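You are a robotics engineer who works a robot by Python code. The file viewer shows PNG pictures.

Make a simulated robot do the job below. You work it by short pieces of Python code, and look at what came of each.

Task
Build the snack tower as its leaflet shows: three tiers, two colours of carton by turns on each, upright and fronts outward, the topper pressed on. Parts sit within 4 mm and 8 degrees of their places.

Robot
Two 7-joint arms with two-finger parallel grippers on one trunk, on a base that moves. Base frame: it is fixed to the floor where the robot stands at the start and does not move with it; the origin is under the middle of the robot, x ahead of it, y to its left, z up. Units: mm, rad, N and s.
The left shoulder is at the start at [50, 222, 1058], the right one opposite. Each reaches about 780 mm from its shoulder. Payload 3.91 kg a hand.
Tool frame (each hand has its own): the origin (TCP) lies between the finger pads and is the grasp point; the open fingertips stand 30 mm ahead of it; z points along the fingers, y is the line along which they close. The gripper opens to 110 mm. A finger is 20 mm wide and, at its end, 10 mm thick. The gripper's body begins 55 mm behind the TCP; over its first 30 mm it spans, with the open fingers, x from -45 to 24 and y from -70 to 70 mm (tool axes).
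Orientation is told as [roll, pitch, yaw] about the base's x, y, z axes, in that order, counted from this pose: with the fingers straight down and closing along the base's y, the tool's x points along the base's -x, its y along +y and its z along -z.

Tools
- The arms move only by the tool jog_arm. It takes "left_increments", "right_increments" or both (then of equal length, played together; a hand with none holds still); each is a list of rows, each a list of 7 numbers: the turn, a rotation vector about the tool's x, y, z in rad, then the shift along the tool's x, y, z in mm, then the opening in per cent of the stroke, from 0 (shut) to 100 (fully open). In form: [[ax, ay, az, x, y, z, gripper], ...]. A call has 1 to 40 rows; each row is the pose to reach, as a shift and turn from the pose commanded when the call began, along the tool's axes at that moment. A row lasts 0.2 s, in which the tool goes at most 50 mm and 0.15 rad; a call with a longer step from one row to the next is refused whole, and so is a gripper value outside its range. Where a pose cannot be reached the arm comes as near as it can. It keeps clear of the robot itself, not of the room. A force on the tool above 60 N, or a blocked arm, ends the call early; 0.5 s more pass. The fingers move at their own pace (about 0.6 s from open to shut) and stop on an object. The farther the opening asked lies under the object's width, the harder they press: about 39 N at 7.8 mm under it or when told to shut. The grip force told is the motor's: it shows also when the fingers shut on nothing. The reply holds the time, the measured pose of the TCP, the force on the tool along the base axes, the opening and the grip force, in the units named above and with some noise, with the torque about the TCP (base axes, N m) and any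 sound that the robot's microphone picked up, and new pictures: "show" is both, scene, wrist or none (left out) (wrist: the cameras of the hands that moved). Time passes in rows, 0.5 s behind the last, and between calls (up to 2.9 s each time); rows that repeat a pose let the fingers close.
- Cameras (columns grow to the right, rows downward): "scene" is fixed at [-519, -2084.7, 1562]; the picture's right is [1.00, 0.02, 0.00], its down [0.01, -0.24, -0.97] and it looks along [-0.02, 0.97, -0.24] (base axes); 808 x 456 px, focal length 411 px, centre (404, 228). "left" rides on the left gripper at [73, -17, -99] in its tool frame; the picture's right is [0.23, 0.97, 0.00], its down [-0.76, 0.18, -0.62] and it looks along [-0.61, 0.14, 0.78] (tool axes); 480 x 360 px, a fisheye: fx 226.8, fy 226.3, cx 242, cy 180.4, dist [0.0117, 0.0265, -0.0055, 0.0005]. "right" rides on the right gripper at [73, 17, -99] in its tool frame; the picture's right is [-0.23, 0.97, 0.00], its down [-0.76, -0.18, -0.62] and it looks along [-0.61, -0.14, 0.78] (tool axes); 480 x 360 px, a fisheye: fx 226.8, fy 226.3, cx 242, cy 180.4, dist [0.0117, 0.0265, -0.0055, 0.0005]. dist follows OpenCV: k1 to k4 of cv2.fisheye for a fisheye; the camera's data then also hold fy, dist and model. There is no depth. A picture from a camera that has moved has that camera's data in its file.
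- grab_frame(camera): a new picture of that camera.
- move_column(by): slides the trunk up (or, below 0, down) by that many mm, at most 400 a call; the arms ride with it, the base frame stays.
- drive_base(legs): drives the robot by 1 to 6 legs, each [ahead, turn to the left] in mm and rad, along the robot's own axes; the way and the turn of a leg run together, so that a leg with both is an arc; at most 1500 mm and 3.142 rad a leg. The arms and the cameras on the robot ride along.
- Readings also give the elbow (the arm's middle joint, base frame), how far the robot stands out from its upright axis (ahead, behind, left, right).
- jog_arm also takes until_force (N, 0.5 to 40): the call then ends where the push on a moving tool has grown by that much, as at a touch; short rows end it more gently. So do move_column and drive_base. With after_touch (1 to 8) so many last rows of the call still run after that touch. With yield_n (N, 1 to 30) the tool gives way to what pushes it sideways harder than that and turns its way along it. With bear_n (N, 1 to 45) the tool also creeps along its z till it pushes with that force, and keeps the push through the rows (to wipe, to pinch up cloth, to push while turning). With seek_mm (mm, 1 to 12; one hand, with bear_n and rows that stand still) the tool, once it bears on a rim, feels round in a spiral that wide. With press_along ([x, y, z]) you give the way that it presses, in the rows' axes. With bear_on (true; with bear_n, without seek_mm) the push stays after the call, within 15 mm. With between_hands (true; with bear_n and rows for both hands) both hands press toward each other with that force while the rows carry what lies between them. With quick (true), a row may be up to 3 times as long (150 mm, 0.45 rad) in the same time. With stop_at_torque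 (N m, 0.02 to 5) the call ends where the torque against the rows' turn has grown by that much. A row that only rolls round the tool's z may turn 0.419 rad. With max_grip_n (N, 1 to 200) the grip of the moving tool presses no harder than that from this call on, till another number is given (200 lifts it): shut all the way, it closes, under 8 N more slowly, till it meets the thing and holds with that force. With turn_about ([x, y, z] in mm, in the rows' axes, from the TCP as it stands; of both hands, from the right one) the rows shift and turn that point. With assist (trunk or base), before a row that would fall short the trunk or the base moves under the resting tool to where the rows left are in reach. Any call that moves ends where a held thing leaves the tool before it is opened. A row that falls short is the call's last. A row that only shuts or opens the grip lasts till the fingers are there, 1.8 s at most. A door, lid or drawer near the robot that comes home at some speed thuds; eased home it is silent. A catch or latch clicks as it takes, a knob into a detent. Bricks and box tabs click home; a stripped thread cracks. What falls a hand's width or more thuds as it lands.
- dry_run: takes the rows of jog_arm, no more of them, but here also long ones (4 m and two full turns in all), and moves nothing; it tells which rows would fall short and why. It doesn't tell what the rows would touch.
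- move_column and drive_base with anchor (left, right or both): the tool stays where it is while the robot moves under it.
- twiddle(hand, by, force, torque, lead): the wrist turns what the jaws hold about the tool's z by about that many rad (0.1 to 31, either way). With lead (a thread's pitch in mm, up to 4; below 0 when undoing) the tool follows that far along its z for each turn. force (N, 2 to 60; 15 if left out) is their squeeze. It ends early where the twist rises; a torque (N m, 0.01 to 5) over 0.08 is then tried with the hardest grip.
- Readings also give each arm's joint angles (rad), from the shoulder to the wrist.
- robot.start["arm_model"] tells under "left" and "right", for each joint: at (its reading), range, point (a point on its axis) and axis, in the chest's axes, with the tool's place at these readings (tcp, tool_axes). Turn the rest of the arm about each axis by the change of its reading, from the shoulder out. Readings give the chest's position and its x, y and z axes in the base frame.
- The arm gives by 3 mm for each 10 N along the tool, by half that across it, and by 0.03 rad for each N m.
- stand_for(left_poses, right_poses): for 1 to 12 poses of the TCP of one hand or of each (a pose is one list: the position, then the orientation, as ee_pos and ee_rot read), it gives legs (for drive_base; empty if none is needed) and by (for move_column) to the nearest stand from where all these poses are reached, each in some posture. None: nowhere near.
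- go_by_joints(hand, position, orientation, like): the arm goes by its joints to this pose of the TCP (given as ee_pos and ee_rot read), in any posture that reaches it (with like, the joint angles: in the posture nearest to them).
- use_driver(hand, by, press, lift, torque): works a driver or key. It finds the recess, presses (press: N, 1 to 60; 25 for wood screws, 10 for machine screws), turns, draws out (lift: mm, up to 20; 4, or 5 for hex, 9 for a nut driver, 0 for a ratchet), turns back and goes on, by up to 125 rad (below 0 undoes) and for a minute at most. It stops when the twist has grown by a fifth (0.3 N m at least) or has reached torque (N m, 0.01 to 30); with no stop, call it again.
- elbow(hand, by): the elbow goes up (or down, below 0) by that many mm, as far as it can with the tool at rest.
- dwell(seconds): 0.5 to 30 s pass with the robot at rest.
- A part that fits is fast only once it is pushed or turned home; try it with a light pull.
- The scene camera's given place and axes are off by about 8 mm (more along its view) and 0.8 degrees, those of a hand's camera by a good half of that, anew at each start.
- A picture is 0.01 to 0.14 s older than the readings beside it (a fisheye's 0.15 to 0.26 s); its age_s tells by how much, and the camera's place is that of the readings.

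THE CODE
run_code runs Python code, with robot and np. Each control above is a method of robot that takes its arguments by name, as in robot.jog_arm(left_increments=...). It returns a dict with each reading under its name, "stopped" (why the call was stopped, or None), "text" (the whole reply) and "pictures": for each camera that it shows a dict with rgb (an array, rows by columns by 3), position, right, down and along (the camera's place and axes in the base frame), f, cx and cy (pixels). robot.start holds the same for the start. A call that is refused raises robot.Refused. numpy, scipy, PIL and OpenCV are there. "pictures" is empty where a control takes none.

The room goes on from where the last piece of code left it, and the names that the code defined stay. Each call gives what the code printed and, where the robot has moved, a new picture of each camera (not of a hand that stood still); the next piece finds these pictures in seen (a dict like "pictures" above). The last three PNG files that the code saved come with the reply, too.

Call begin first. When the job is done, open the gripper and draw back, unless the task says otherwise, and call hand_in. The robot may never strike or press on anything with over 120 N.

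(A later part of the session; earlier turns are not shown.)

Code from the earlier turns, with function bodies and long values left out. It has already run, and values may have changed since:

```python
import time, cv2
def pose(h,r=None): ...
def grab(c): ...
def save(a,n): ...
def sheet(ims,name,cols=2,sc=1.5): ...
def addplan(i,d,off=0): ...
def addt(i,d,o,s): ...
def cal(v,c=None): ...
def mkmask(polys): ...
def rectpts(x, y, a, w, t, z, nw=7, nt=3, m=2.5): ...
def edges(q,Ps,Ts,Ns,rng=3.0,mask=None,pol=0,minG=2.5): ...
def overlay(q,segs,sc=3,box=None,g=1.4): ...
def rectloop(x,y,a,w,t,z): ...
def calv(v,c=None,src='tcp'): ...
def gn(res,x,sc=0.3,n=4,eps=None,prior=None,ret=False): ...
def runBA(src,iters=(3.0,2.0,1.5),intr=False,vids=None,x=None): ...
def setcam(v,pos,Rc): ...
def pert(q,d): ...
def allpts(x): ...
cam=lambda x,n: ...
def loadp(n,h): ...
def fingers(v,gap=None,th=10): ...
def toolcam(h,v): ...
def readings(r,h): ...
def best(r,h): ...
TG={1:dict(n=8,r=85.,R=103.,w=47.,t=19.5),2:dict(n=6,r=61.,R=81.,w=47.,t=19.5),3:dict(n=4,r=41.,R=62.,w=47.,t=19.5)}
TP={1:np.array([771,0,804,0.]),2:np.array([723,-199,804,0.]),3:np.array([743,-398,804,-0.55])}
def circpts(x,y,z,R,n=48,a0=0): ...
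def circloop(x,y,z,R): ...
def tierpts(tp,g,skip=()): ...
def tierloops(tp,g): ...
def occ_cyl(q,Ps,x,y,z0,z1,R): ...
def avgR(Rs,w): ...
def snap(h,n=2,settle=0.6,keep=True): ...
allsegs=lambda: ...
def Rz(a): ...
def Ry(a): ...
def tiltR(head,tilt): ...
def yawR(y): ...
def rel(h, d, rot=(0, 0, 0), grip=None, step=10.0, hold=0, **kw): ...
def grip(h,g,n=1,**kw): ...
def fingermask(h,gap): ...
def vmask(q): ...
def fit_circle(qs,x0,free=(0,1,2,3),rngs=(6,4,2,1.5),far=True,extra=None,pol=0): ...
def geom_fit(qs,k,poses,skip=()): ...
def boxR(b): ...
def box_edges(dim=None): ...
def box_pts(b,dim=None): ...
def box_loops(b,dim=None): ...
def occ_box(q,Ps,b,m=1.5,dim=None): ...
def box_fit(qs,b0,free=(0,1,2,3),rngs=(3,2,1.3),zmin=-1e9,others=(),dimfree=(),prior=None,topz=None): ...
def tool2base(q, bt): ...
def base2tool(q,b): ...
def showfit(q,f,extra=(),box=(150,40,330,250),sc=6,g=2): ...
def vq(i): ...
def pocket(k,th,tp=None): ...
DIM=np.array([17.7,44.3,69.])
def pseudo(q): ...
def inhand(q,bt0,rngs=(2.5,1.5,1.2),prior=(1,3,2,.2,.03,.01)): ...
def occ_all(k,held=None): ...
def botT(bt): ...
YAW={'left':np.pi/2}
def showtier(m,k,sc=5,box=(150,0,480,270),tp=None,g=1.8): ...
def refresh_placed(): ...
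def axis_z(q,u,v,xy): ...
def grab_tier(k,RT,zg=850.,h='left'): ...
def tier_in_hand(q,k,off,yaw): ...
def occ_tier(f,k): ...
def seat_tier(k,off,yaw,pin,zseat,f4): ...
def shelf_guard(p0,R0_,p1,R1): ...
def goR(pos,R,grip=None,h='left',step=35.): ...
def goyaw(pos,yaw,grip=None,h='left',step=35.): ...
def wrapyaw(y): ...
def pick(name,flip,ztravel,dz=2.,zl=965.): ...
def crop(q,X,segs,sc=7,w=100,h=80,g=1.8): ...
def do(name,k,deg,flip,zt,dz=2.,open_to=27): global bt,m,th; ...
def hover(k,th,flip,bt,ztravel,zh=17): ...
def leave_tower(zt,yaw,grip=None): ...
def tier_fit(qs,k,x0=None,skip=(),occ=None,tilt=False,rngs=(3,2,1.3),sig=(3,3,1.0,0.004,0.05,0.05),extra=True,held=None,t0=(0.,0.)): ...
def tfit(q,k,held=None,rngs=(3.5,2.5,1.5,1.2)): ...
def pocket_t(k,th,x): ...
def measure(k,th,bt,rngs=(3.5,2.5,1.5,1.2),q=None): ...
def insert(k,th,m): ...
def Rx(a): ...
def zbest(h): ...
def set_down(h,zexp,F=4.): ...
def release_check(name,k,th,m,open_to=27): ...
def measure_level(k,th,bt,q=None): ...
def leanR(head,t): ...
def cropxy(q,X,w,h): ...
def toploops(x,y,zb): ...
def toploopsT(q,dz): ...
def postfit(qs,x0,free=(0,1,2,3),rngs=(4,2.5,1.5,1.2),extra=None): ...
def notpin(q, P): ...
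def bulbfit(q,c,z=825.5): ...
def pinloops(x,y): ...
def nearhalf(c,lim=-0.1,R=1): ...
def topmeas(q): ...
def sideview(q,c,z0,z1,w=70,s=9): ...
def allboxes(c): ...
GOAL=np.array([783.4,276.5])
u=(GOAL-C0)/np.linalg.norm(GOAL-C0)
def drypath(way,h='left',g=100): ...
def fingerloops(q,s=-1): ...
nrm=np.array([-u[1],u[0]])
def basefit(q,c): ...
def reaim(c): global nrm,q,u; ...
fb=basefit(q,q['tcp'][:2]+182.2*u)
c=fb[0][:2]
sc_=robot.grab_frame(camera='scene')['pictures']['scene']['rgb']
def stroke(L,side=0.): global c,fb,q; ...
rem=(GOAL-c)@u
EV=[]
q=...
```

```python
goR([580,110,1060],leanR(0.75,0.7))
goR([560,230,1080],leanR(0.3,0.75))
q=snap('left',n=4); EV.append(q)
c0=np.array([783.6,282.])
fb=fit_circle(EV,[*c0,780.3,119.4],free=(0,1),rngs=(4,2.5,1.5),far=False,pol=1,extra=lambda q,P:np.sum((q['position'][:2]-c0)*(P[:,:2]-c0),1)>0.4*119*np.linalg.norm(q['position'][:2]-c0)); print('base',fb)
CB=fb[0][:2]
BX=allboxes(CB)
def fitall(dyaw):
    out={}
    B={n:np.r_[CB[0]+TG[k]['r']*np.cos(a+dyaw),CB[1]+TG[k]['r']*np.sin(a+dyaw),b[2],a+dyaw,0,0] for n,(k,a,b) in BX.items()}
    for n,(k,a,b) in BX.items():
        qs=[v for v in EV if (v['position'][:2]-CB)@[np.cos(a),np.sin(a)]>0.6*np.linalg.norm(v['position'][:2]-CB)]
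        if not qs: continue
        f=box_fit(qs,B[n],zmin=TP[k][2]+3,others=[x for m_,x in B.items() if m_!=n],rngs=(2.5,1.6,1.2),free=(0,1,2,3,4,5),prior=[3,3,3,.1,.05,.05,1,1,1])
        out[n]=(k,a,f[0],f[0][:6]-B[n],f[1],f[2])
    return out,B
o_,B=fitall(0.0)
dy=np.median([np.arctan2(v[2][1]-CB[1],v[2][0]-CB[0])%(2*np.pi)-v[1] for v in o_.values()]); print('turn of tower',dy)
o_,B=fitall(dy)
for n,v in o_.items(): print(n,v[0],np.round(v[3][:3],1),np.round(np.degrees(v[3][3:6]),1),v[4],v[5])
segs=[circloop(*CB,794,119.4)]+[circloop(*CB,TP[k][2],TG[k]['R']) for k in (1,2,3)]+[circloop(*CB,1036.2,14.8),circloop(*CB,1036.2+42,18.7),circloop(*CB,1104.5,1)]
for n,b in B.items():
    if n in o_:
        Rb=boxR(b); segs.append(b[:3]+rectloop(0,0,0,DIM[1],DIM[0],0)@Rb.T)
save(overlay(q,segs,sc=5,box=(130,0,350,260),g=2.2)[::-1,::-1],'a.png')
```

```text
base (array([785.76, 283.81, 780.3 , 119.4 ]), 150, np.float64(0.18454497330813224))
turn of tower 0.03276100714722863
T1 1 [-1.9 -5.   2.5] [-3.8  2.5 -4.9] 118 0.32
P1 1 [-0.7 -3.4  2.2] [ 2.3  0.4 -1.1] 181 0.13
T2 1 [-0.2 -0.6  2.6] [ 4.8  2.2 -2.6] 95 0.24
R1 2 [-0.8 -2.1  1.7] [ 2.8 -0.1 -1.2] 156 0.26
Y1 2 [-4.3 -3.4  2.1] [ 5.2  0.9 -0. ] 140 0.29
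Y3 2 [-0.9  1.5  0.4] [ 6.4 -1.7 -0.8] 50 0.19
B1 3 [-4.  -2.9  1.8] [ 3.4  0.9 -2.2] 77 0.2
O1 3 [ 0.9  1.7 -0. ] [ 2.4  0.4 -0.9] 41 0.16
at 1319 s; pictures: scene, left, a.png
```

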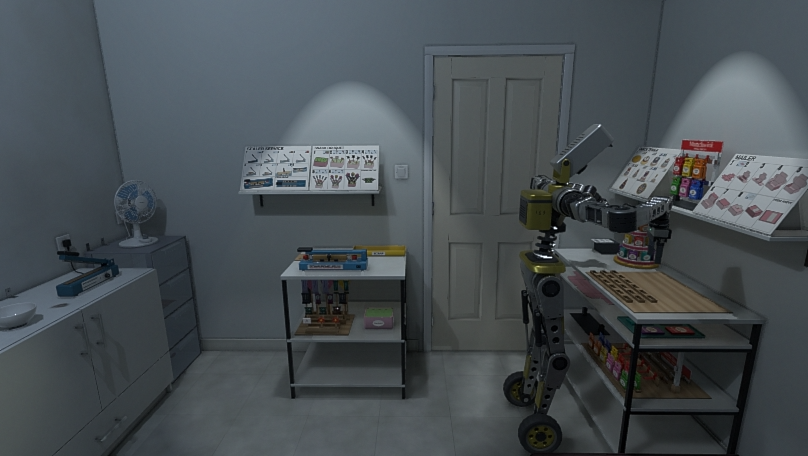

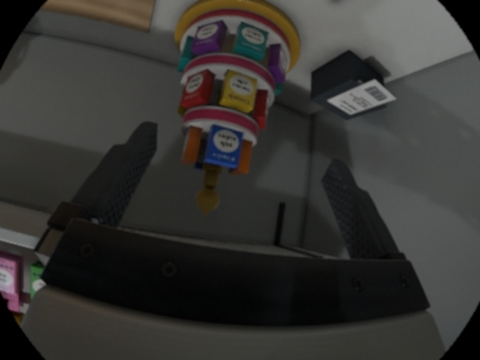

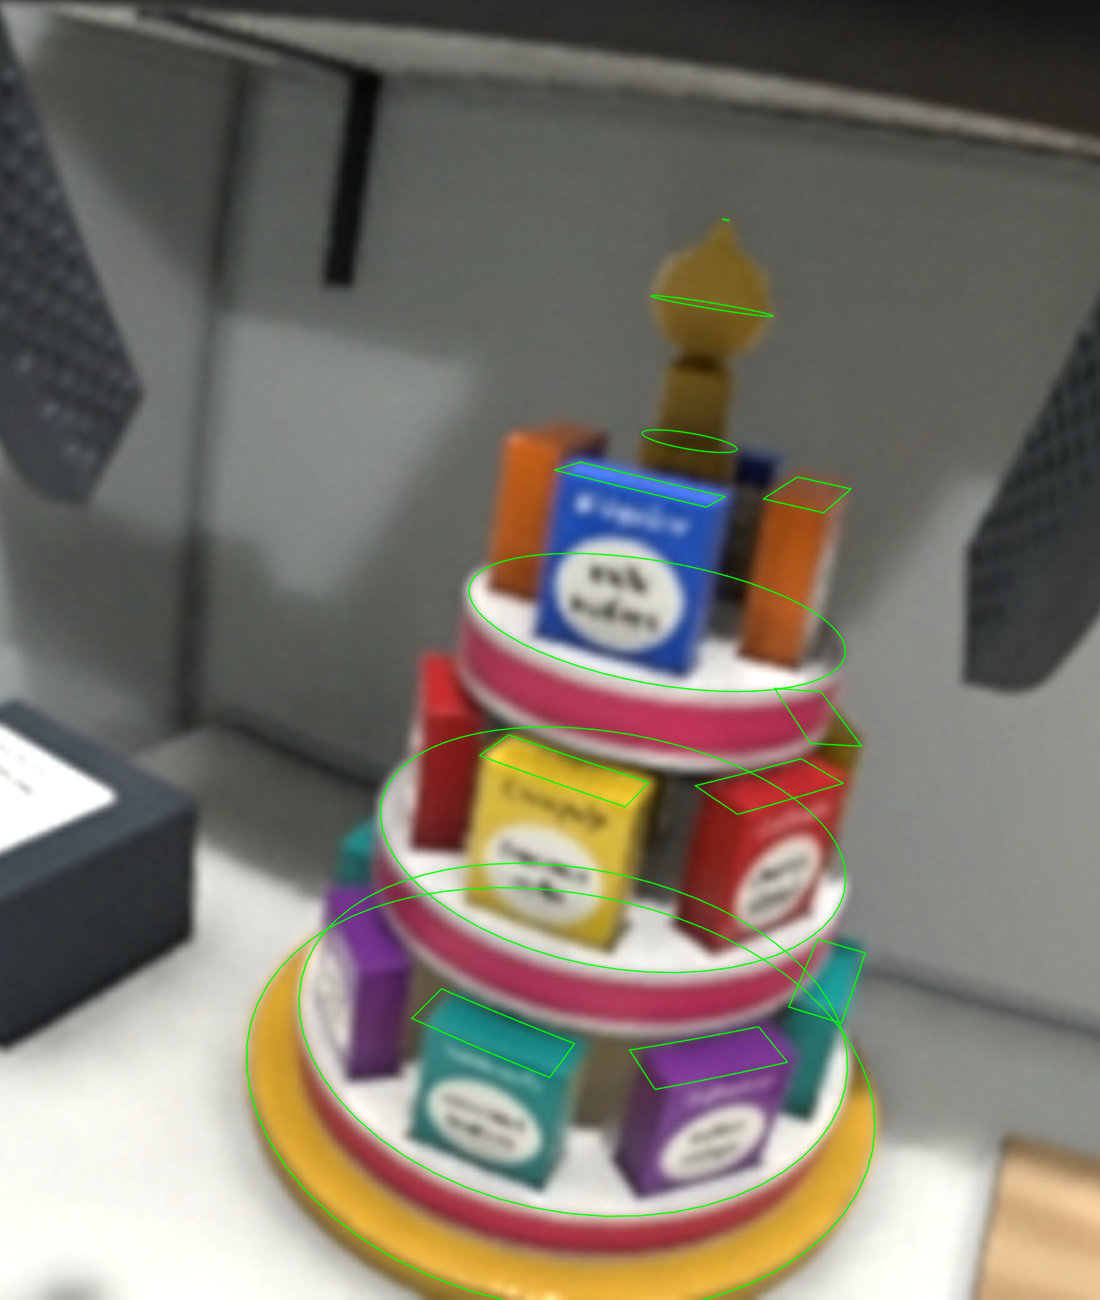

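```python
o_,B=fitall(0.09)
P=np.array([v[2][:2] for v in o_.values()]); A=np.array([v[1] for v in o_.values()]); RR=np.array([TG[v[0]]['r'] for v in o_.values()])
def res(x): return (P-np.c_[x[0]+RR*np.cos(A+x[2]),x[1]+RR*np.sin(A+x[2])]).ravel()
x=gn(res,[*CB,0.09],sc=1.0); print('centre, turn',x[:2],np.degrees(x[2]))
CB=x[:2]; o_,B=fitall(x[2])
for n,v in o_.items(): print(n,v[0],np.round(v[3][:3],1),np.round(np.degrees(v[3][3:6]),1),v[4],v[5])
segs=[circloop(*CB,794,119.4)]+[circloop(*CB,TP[k][2],TG[k]['R']) for k in (1,2,3)]+[circloop(*CB,1036.2,14.8),circloop(*CB,1036.2+42,18.7),circloop(*CB,1104.5,1)]
for n,b in B.items():
    if (q['position'][:2]-CB)@(b[:2]-CB)>-3000:
        Rb=boxR(b); segs.append(b[:3]+rectloop(0,0,0,DIM[1],DIM[0],0)@Rb.T)
save(overlay(q,segs,sc=5,box=(130,0,350,260),g=2.2)[::-1,::-1],'a.png')
```

```text
centre, turn [781.61 283.66] 5.4485825235207255
T1 1 [-0.4 -0.4  2.6] [ 0.4  0.8 -4.1] 125 0.32
P1 1 [-0.5  0.1  2.2] [-1.3  0.5 -1.2] 178 0.13
T2 1 [-1.5 -1.5  2.8] [ 2.2  3.3 -2.6] 99 0.29
R1 2 [-0.3 -0.4  1.7] [-0.7  0.1 -1.7] 158 0.29
Y1 2 [-0.5  0.4  2.1] [ 1.7  0.9 -0.2] 142 0.28
Y3 2 [0.5 0.5 0.2] [ 2.8 -1.7 -0.9] 50 0.19
B1 3 [-0.2 -0.4  1.9] [-0.   1.  -2.2] 80 0.22
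O1 3 [2.5 1.5 0. ] [-1.   0.4 -1. ] 40 0.13
at 1319 s; pictures: a.png
```

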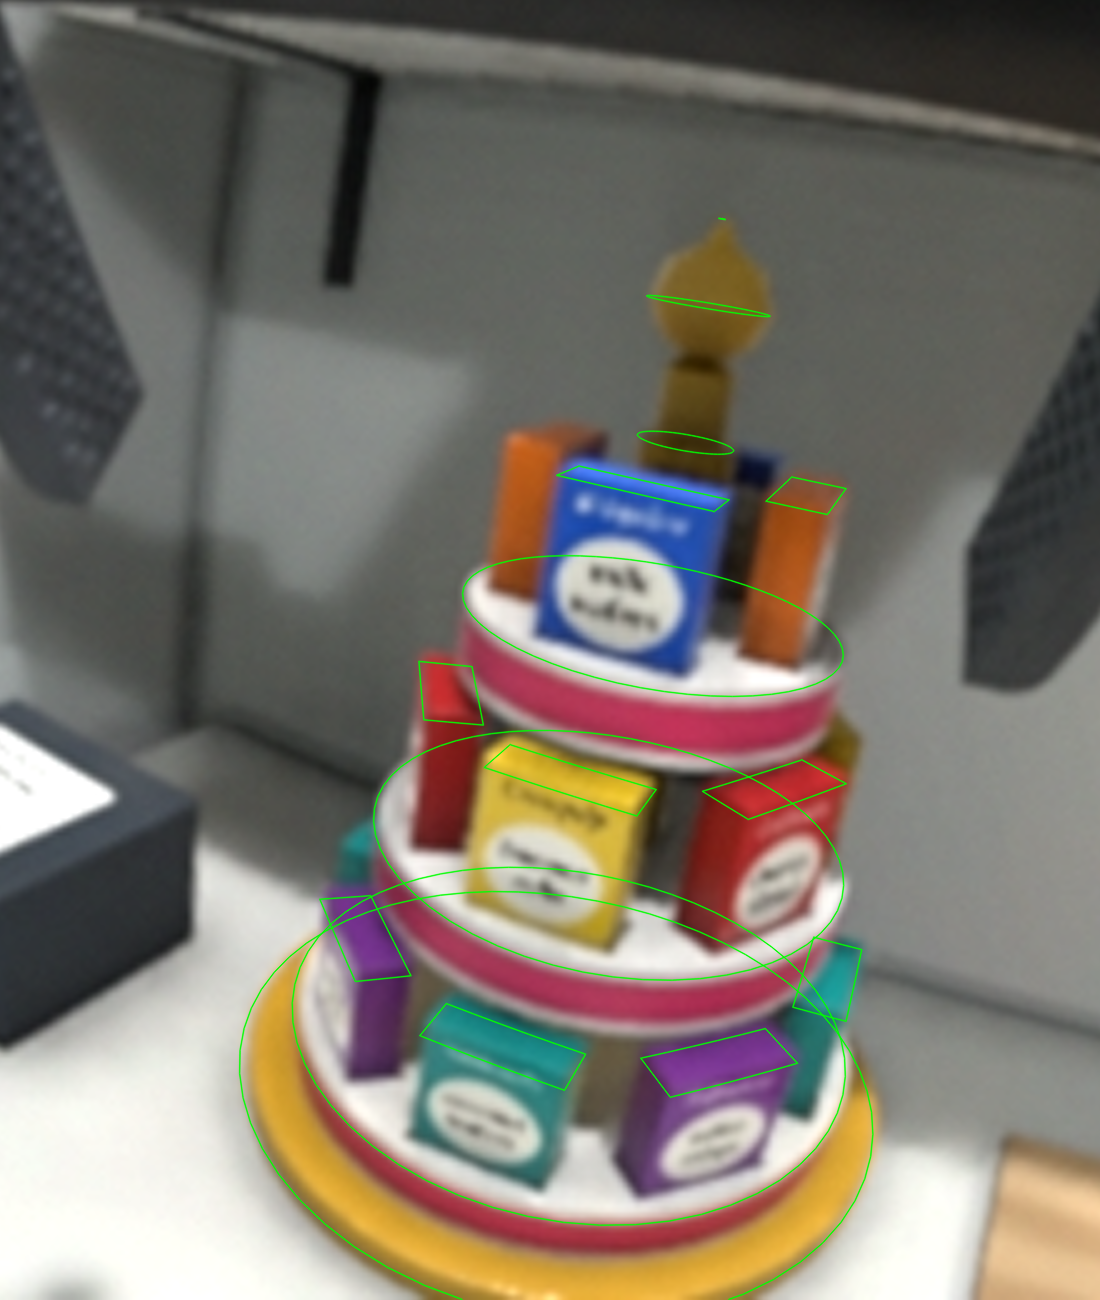

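```python
goR([500,170,1070],yawR(0.6),grip=100)
goyaw([430,100,1060],1.0,grip=100)
r=robot.dwell(seconds=2); print(r['left_ee_pos'],r['right_ee_pos'],r['left_finger_gap'],r['right_finger_gap'],r.get('heard'))
sc_=robot.grab_frame(camera='scene')['pictures']['scene']['rgb']
save(cv2.resize(np.clip(sc_[110:340,520:800]*1.6,0,255).astype(np.uint8),None,fx=5,fy=5,interpolation=cv2.INTER_CUBIC),'a.png')
```

```text
[429.9, 98.5, 1060.9] [421.0, -501.4, 1085.2] 109.9 110.0 None
at 1324 s; pictures: scene, left, a.png
```

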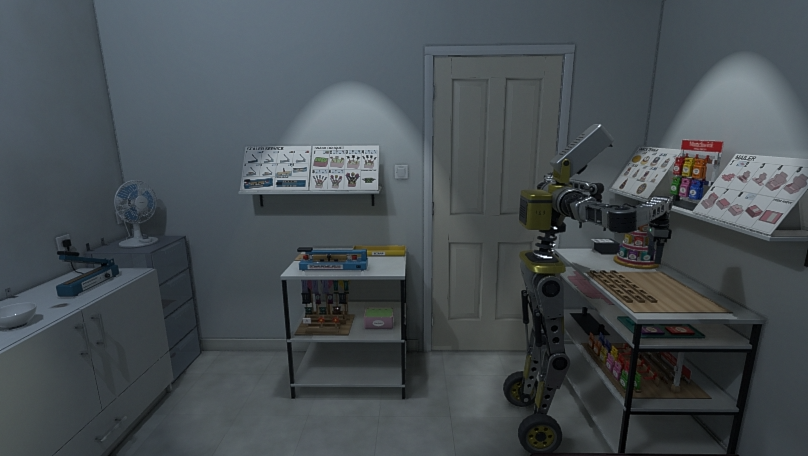

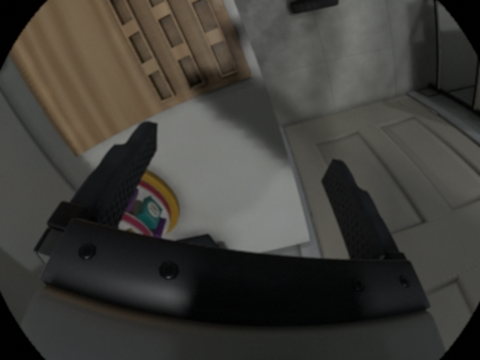

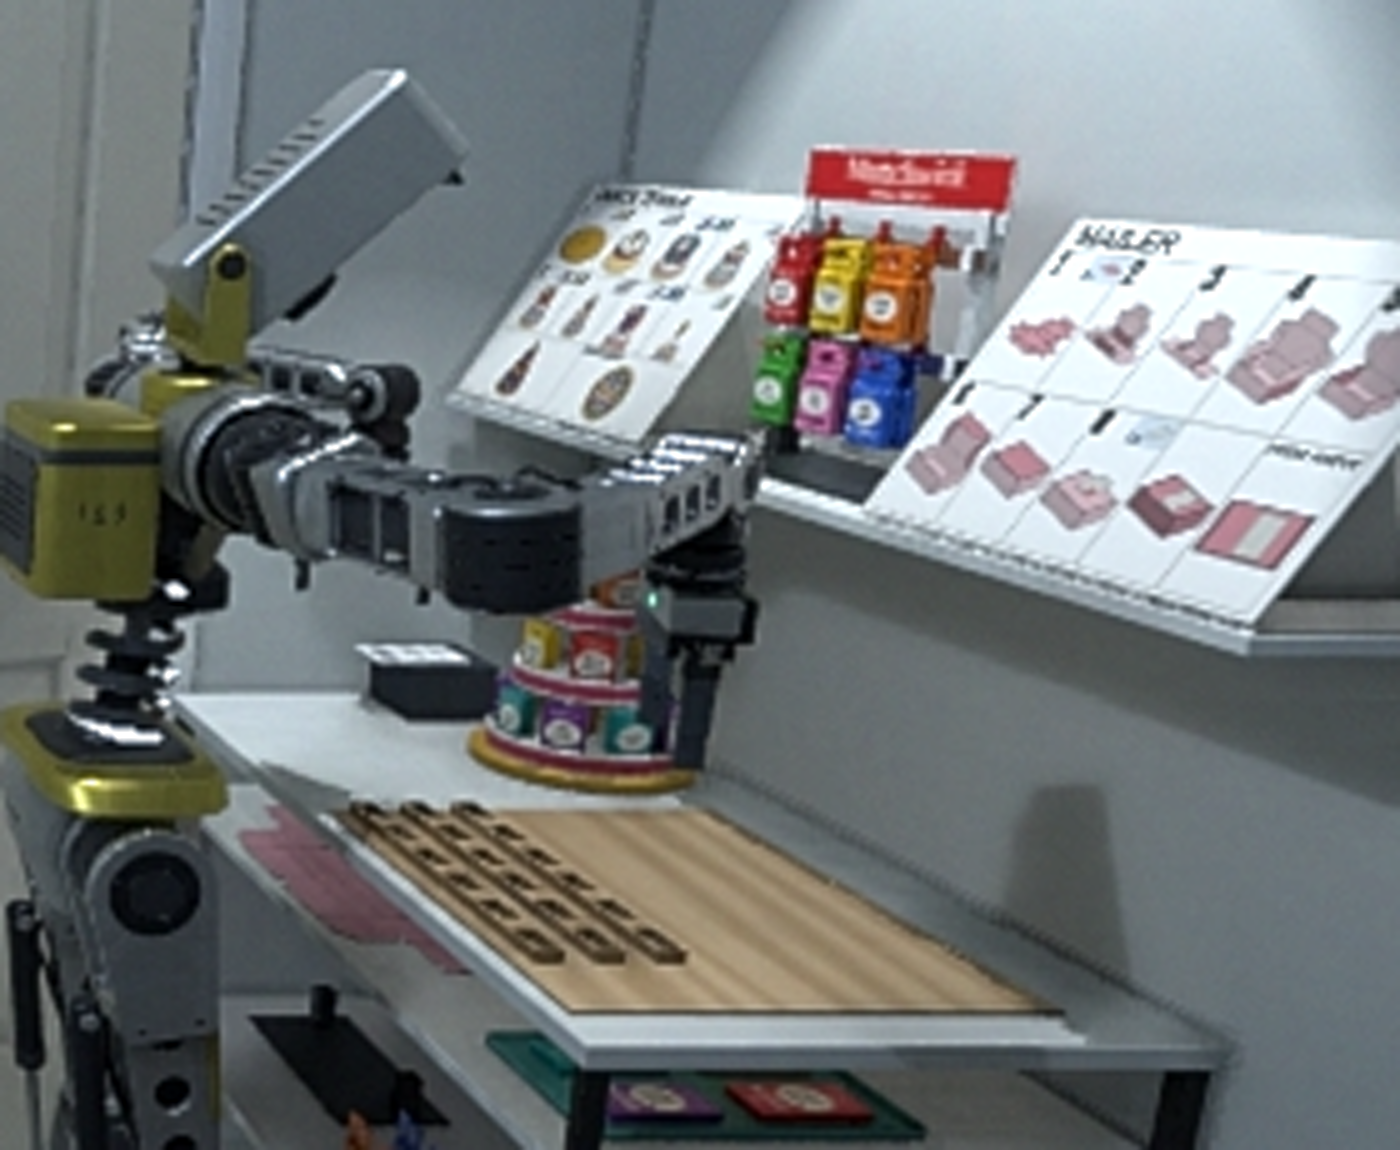

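Request:
hand_in()

```text
Handed in.
```

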